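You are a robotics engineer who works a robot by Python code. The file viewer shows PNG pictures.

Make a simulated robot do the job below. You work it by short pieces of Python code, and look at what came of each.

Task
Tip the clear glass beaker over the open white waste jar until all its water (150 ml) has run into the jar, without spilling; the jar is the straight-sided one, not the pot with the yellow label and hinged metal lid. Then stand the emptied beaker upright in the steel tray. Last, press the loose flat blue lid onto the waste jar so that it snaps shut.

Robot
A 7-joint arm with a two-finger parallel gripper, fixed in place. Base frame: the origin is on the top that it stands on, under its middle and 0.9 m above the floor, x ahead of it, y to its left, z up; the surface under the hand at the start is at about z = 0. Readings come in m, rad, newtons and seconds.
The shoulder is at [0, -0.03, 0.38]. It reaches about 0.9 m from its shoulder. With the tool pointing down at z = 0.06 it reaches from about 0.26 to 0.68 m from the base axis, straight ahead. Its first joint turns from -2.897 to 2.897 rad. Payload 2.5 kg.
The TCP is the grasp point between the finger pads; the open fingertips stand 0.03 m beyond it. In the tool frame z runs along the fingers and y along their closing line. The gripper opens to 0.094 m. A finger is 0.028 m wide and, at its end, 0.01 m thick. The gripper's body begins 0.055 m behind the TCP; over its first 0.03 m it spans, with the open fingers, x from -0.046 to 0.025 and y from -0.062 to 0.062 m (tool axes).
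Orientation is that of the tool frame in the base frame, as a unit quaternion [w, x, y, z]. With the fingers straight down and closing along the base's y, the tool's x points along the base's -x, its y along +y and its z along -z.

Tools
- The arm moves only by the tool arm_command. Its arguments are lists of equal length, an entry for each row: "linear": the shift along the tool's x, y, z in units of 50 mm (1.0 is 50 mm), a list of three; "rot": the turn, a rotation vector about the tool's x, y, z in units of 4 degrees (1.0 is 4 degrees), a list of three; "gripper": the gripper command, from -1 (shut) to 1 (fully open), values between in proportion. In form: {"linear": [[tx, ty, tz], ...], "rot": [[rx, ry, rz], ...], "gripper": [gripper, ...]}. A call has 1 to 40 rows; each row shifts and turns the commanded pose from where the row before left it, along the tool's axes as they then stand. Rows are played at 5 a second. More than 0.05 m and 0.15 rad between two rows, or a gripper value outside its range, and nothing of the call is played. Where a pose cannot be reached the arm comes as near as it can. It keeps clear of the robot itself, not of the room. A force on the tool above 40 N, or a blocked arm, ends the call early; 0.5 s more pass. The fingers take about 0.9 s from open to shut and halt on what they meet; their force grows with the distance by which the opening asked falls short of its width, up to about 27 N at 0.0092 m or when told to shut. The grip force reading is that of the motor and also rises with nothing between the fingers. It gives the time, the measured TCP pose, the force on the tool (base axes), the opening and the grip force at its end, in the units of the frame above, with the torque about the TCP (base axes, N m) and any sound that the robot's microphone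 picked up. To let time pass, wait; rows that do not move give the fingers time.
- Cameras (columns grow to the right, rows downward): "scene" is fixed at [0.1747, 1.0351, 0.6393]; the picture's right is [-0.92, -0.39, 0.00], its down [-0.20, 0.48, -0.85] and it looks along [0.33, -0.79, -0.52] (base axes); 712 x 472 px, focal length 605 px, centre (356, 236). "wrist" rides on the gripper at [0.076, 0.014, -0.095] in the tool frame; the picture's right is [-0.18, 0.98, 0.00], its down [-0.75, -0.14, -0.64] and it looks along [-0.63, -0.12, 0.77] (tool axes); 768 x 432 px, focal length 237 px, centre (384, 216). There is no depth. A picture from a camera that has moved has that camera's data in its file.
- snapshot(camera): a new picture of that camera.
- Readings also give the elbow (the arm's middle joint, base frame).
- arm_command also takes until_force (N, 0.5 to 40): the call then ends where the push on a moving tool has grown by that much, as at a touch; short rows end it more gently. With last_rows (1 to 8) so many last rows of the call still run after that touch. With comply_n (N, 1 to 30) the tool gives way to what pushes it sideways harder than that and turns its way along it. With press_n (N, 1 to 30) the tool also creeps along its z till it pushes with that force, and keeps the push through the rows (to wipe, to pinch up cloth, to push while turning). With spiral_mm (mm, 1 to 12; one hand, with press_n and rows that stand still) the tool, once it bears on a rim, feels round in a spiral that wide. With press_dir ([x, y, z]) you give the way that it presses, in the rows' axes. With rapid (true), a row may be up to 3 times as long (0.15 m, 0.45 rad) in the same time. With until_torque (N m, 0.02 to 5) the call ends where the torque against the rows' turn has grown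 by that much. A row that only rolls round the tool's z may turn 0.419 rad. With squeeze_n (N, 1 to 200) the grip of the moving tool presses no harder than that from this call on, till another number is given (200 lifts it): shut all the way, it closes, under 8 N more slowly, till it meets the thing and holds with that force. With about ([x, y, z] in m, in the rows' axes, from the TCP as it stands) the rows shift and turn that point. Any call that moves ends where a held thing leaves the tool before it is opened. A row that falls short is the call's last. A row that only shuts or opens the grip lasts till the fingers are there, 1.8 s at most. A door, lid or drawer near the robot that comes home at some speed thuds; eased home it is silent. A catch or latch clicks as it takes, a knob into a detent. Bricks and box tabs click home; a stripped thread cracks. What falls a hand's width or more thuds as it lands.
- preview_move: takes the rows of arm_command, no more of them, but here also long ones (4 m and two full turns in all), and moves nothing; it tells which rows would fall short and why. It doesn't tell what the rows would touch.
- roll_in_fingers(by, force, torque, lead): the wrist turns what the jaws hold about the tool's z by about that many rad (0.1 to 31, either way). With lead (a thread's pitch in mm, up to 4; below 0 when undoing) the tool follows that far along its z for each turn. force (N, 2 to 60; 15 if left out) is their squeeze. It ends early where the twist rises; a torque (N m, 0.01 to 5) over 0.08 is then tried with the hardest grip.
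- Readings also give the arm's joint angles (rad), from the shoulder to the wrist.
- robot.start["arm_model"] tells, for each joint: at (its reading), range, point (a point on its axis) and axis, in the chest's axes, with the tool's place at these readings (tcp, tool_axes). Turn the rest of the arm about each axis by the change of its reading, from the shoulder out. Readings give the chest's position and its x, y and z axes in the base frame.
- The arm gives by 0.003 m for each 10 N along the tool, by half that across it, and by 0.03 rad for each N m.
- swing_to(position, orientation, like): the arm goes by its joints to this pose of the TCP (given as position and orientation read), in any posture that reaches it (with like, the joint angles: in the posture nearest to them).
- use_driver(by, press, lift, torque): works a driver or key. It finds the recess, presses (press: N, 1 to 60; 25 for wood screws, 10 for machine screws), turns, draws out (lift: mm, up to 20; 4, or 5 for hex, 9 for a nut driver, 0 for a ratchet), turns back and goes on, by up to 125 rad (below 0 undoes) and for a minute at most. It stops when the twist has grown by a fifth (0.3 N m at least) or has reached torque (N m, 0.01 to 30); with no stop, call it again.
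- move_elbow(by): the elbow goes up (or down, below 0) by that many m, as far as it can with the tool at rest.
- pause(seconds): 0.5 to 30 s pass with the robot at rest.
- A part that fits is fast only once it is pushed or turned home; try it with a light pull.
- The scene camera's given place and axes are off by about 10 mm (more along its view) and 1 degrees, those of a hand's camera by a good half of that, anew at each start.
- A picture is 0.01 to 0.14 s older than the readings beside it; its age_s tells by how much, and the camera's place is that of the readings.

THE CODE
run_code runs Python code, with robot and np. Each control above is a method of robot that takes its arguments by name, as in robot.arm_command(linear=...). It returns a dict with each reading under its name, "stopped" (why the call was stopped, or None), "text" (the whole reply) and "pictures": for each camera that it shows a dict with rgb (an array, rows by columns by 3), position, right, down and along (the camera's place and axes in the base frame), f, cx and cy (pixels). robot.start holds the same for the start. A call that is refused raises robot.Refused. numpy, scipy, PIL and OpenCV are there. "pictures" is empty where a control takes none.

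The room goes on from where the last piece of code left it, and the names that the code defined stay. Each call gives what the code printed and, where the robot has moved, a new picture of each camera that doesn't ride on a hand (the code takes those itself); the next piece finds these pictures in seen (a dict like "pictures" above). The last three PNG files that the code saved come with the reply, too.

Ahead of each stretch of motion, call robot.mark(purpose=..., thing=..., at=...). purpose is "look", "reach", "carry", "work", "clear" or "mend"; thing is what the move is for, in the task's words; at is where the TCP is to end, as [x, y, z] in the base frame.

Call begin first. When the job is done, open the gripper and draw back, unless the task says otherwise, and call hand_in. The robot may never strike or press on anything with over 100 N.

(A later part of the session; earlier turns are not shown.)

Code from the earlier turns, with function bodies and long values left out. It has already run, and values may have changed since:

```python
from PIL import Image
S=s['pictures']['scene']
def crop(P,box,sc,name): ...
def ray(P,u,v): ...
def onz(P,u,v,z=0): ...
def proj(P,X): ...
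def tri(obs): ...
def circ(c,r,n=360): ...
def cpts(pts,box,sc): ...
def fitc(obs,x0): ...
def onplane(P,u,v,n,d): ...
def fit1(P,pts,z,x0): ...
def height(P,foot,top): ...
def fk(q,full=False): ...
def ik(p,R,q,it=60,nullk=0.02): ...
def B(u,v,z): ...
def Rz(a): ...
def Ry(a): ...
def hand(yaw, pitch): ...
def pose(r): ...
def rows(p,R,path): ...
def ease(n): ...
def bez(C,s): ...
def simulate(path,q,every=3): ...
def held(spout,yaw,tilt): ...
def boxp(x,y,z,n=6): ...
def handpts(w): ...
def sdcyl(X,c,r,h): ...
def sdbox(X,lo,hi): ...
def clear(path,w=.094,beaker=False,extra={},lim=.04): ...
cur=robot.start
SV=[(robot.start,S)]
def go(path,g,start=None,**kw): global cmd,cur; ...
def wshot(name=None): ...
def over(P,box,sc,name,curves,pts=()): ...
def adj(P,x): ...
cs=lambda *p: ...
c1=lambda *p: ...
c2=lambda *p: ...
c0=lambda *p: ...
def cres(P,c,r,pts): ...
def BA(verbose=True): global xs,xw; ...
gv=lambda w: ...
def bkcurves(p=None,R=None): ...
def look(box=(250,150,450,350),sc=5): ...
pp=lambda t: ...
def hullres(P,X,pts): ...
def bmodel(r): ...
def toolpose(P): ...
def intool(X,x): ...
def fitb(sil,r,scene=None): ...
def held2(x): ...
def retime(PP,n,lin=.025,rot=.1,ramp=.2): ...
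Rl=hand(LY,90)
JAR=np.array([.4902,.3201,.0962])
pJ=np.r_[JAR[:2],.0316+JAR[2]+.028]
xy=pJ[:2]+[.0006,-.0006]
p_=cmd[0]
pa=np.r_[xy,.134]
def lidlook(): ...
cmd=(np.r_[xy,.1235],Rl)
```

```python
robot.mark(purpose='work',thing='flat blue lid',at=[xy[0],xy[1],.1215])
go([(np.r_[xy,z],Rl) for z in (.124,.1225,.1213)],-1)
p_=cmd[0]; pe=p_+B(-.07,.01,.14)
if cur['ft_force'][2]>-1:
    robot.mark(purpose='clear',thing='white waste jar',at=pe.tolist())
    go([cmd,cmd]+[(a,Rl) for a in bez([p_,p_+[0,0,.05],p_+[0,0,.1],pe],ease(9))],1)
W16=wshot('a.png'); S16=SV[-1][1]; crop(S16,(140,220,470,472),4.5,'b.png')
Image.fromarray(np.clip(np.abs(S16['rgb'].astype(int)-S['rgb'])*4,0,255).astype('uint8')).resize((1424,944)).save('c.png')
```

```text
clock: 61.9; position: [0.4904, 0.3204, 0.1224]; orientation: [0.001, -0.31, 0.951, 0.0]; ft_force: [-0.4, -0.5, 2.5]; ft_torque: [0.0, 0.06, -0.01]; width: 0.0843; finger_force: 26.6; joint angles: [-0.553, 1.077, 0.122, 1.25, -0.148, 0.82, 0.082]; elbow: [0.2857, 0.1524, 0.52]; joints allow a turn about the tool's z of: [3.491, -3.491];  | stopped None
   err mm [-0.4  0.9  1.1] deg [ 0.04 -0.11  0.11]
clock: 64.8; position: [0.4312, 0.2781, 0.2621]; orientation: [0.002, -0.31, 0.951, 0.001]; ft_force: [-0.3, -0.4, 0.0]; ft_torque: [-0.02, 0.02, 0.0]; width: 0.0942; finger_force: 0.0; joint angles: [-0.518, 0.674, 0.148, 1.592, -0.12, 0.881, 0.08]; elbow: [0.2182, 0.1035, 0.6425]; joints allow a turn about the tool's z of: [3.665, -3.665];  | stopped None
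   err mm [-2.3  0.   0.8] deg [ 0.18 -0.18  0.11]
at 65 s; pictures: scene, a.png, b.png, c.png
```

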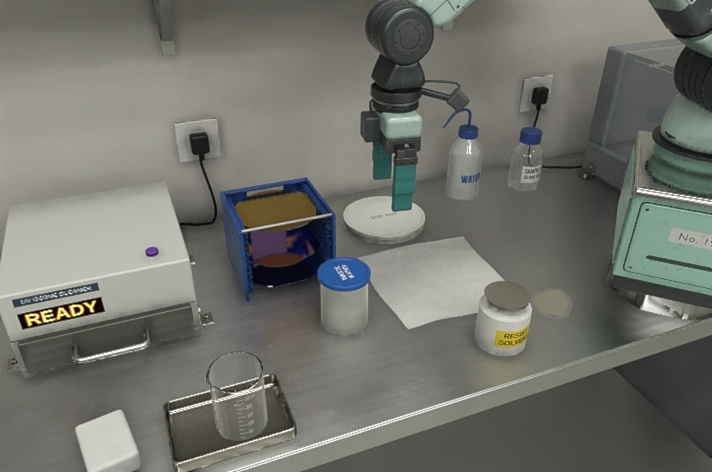

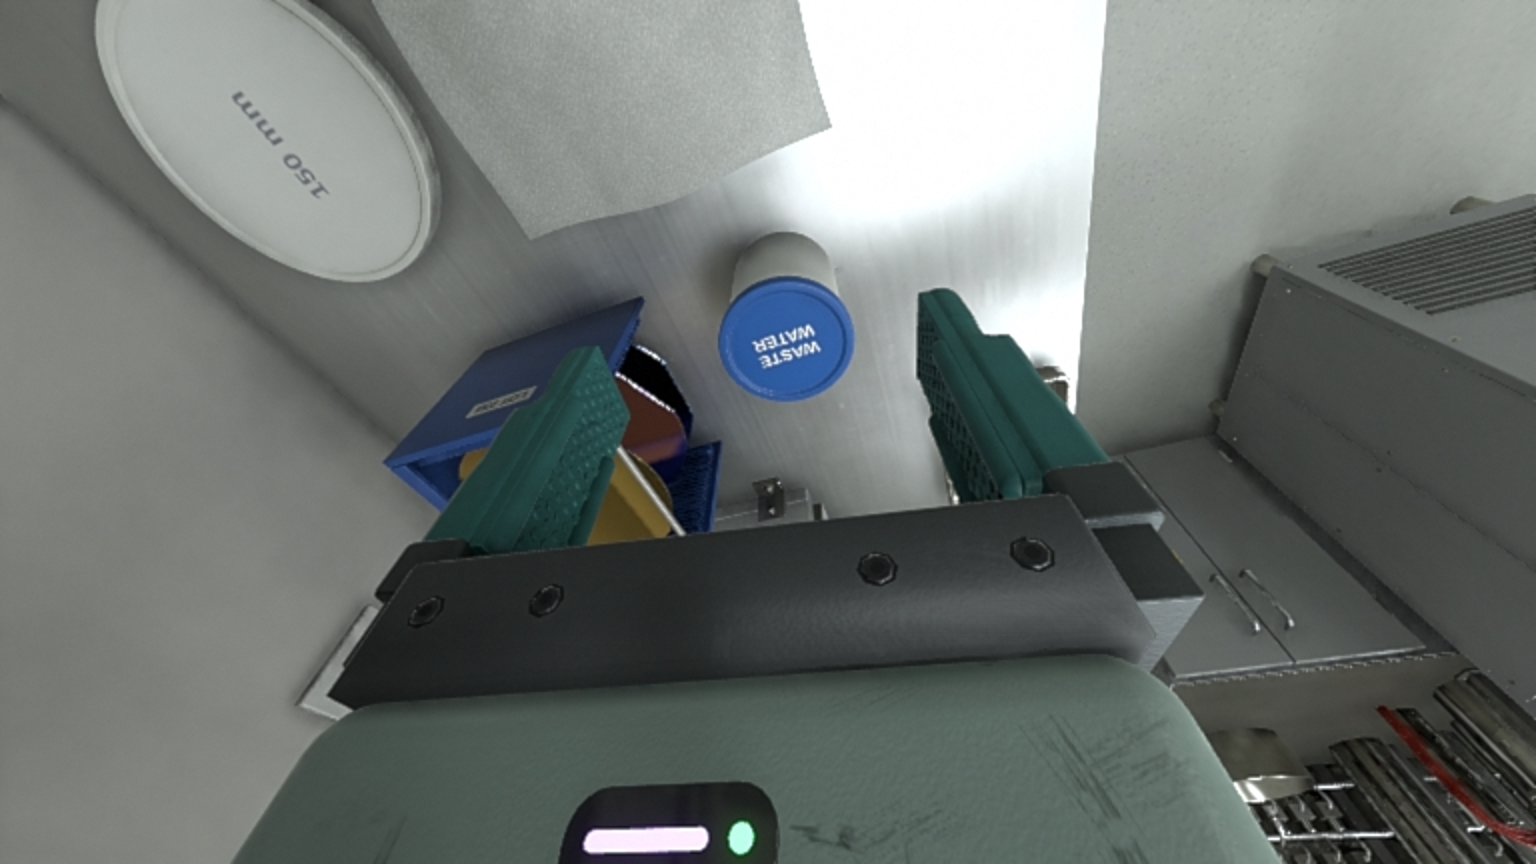

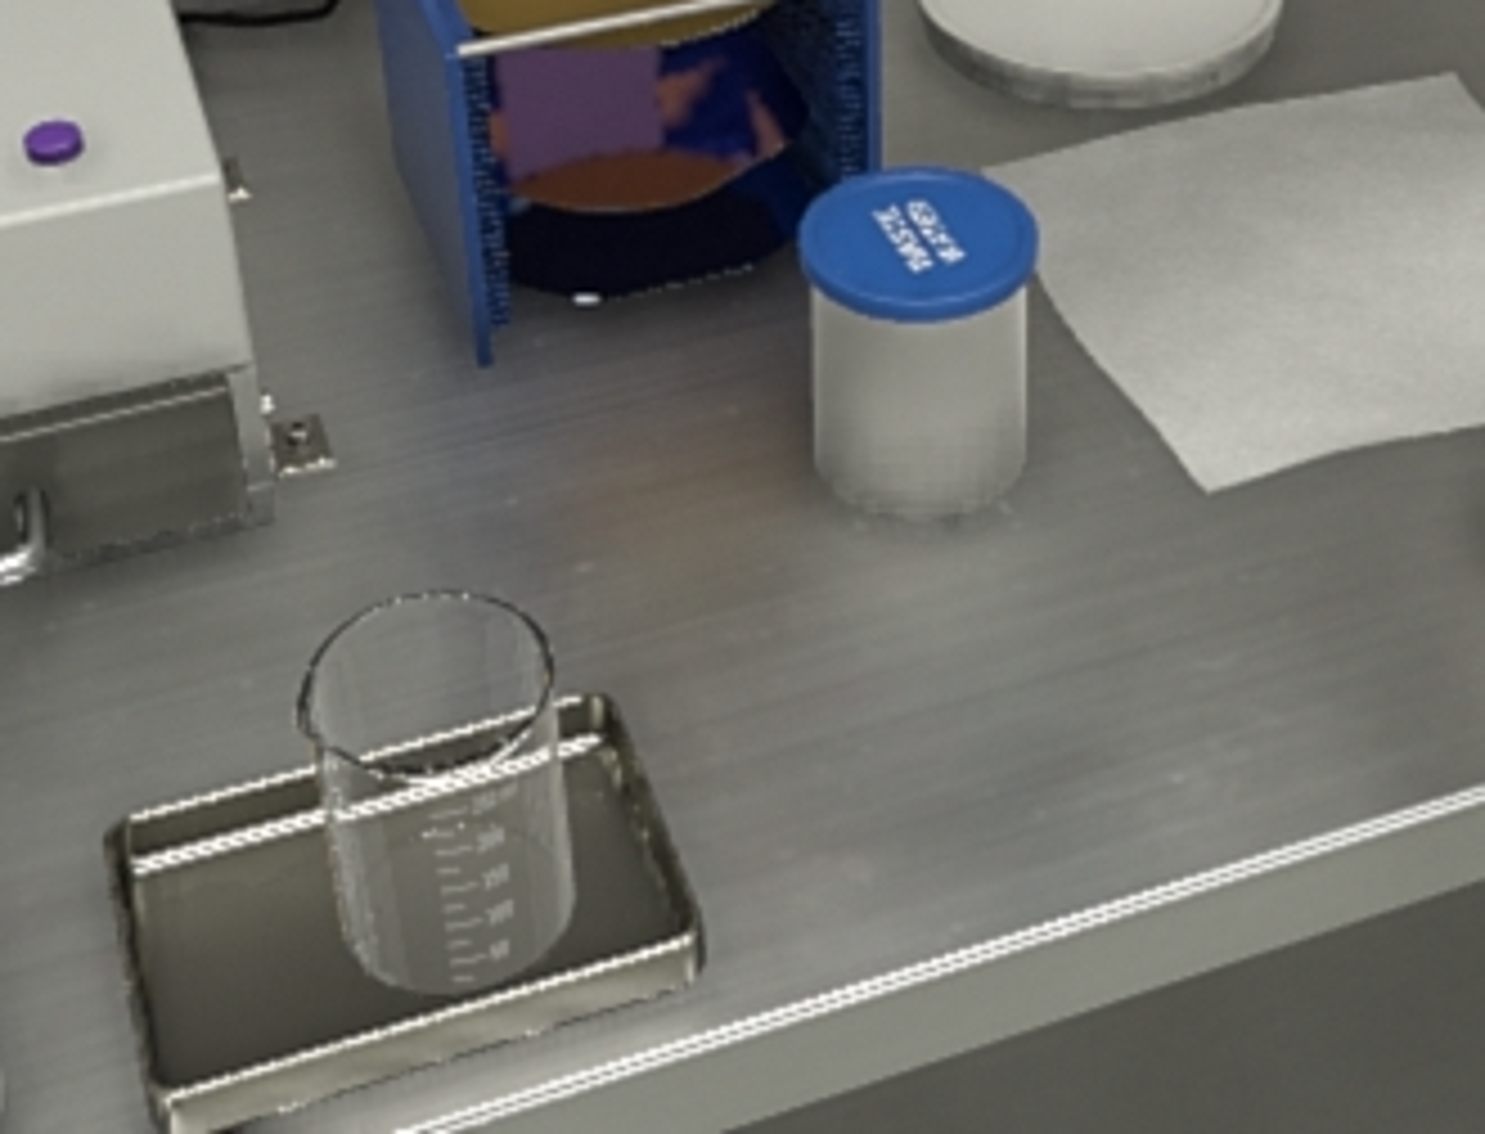

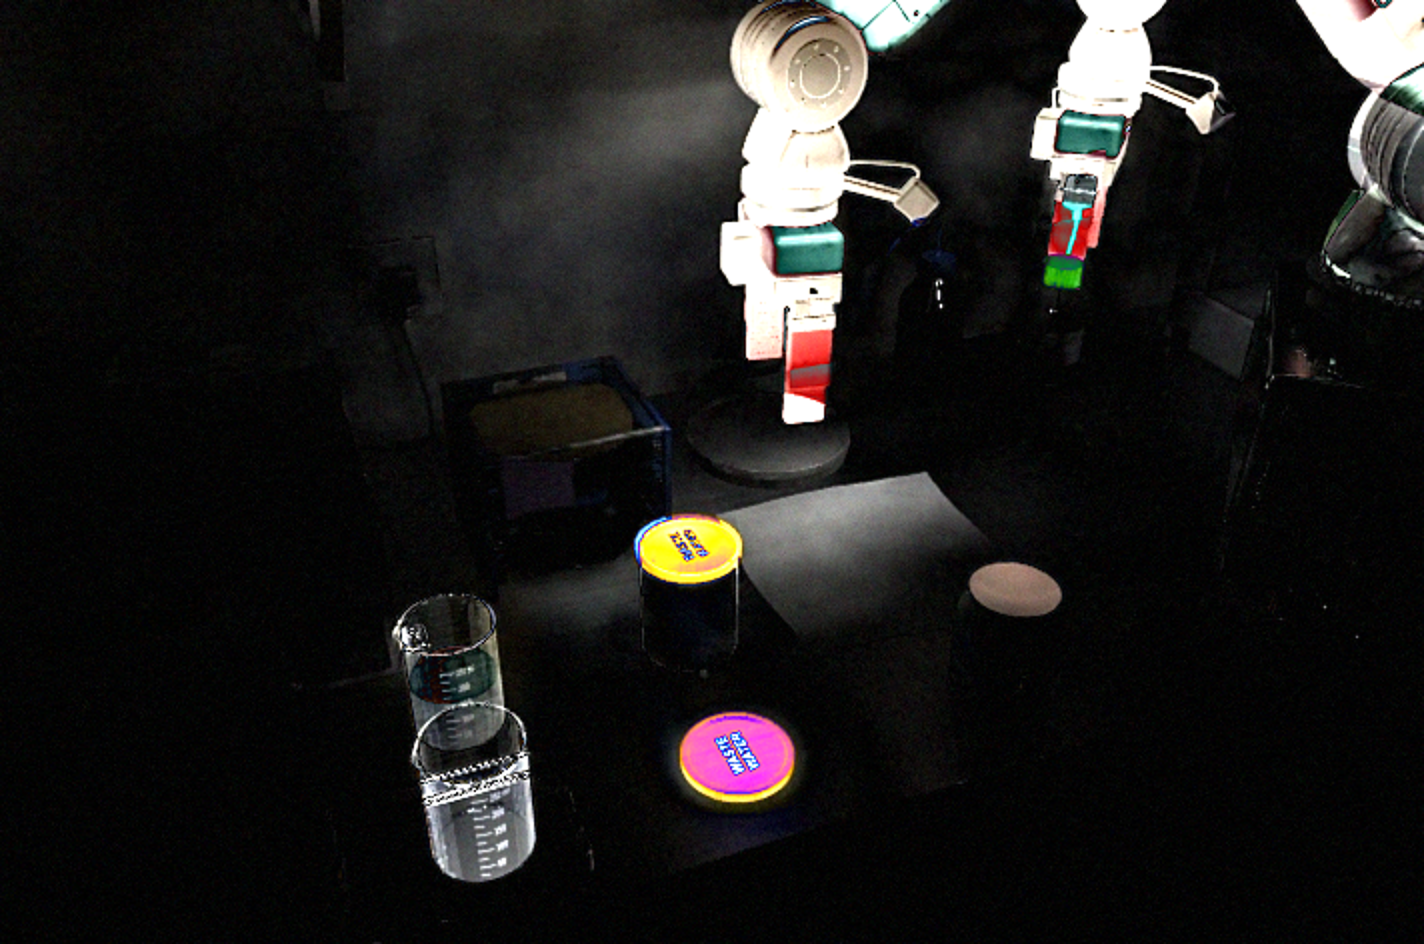

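Request:
hand_in()

```text
Handed in.
```

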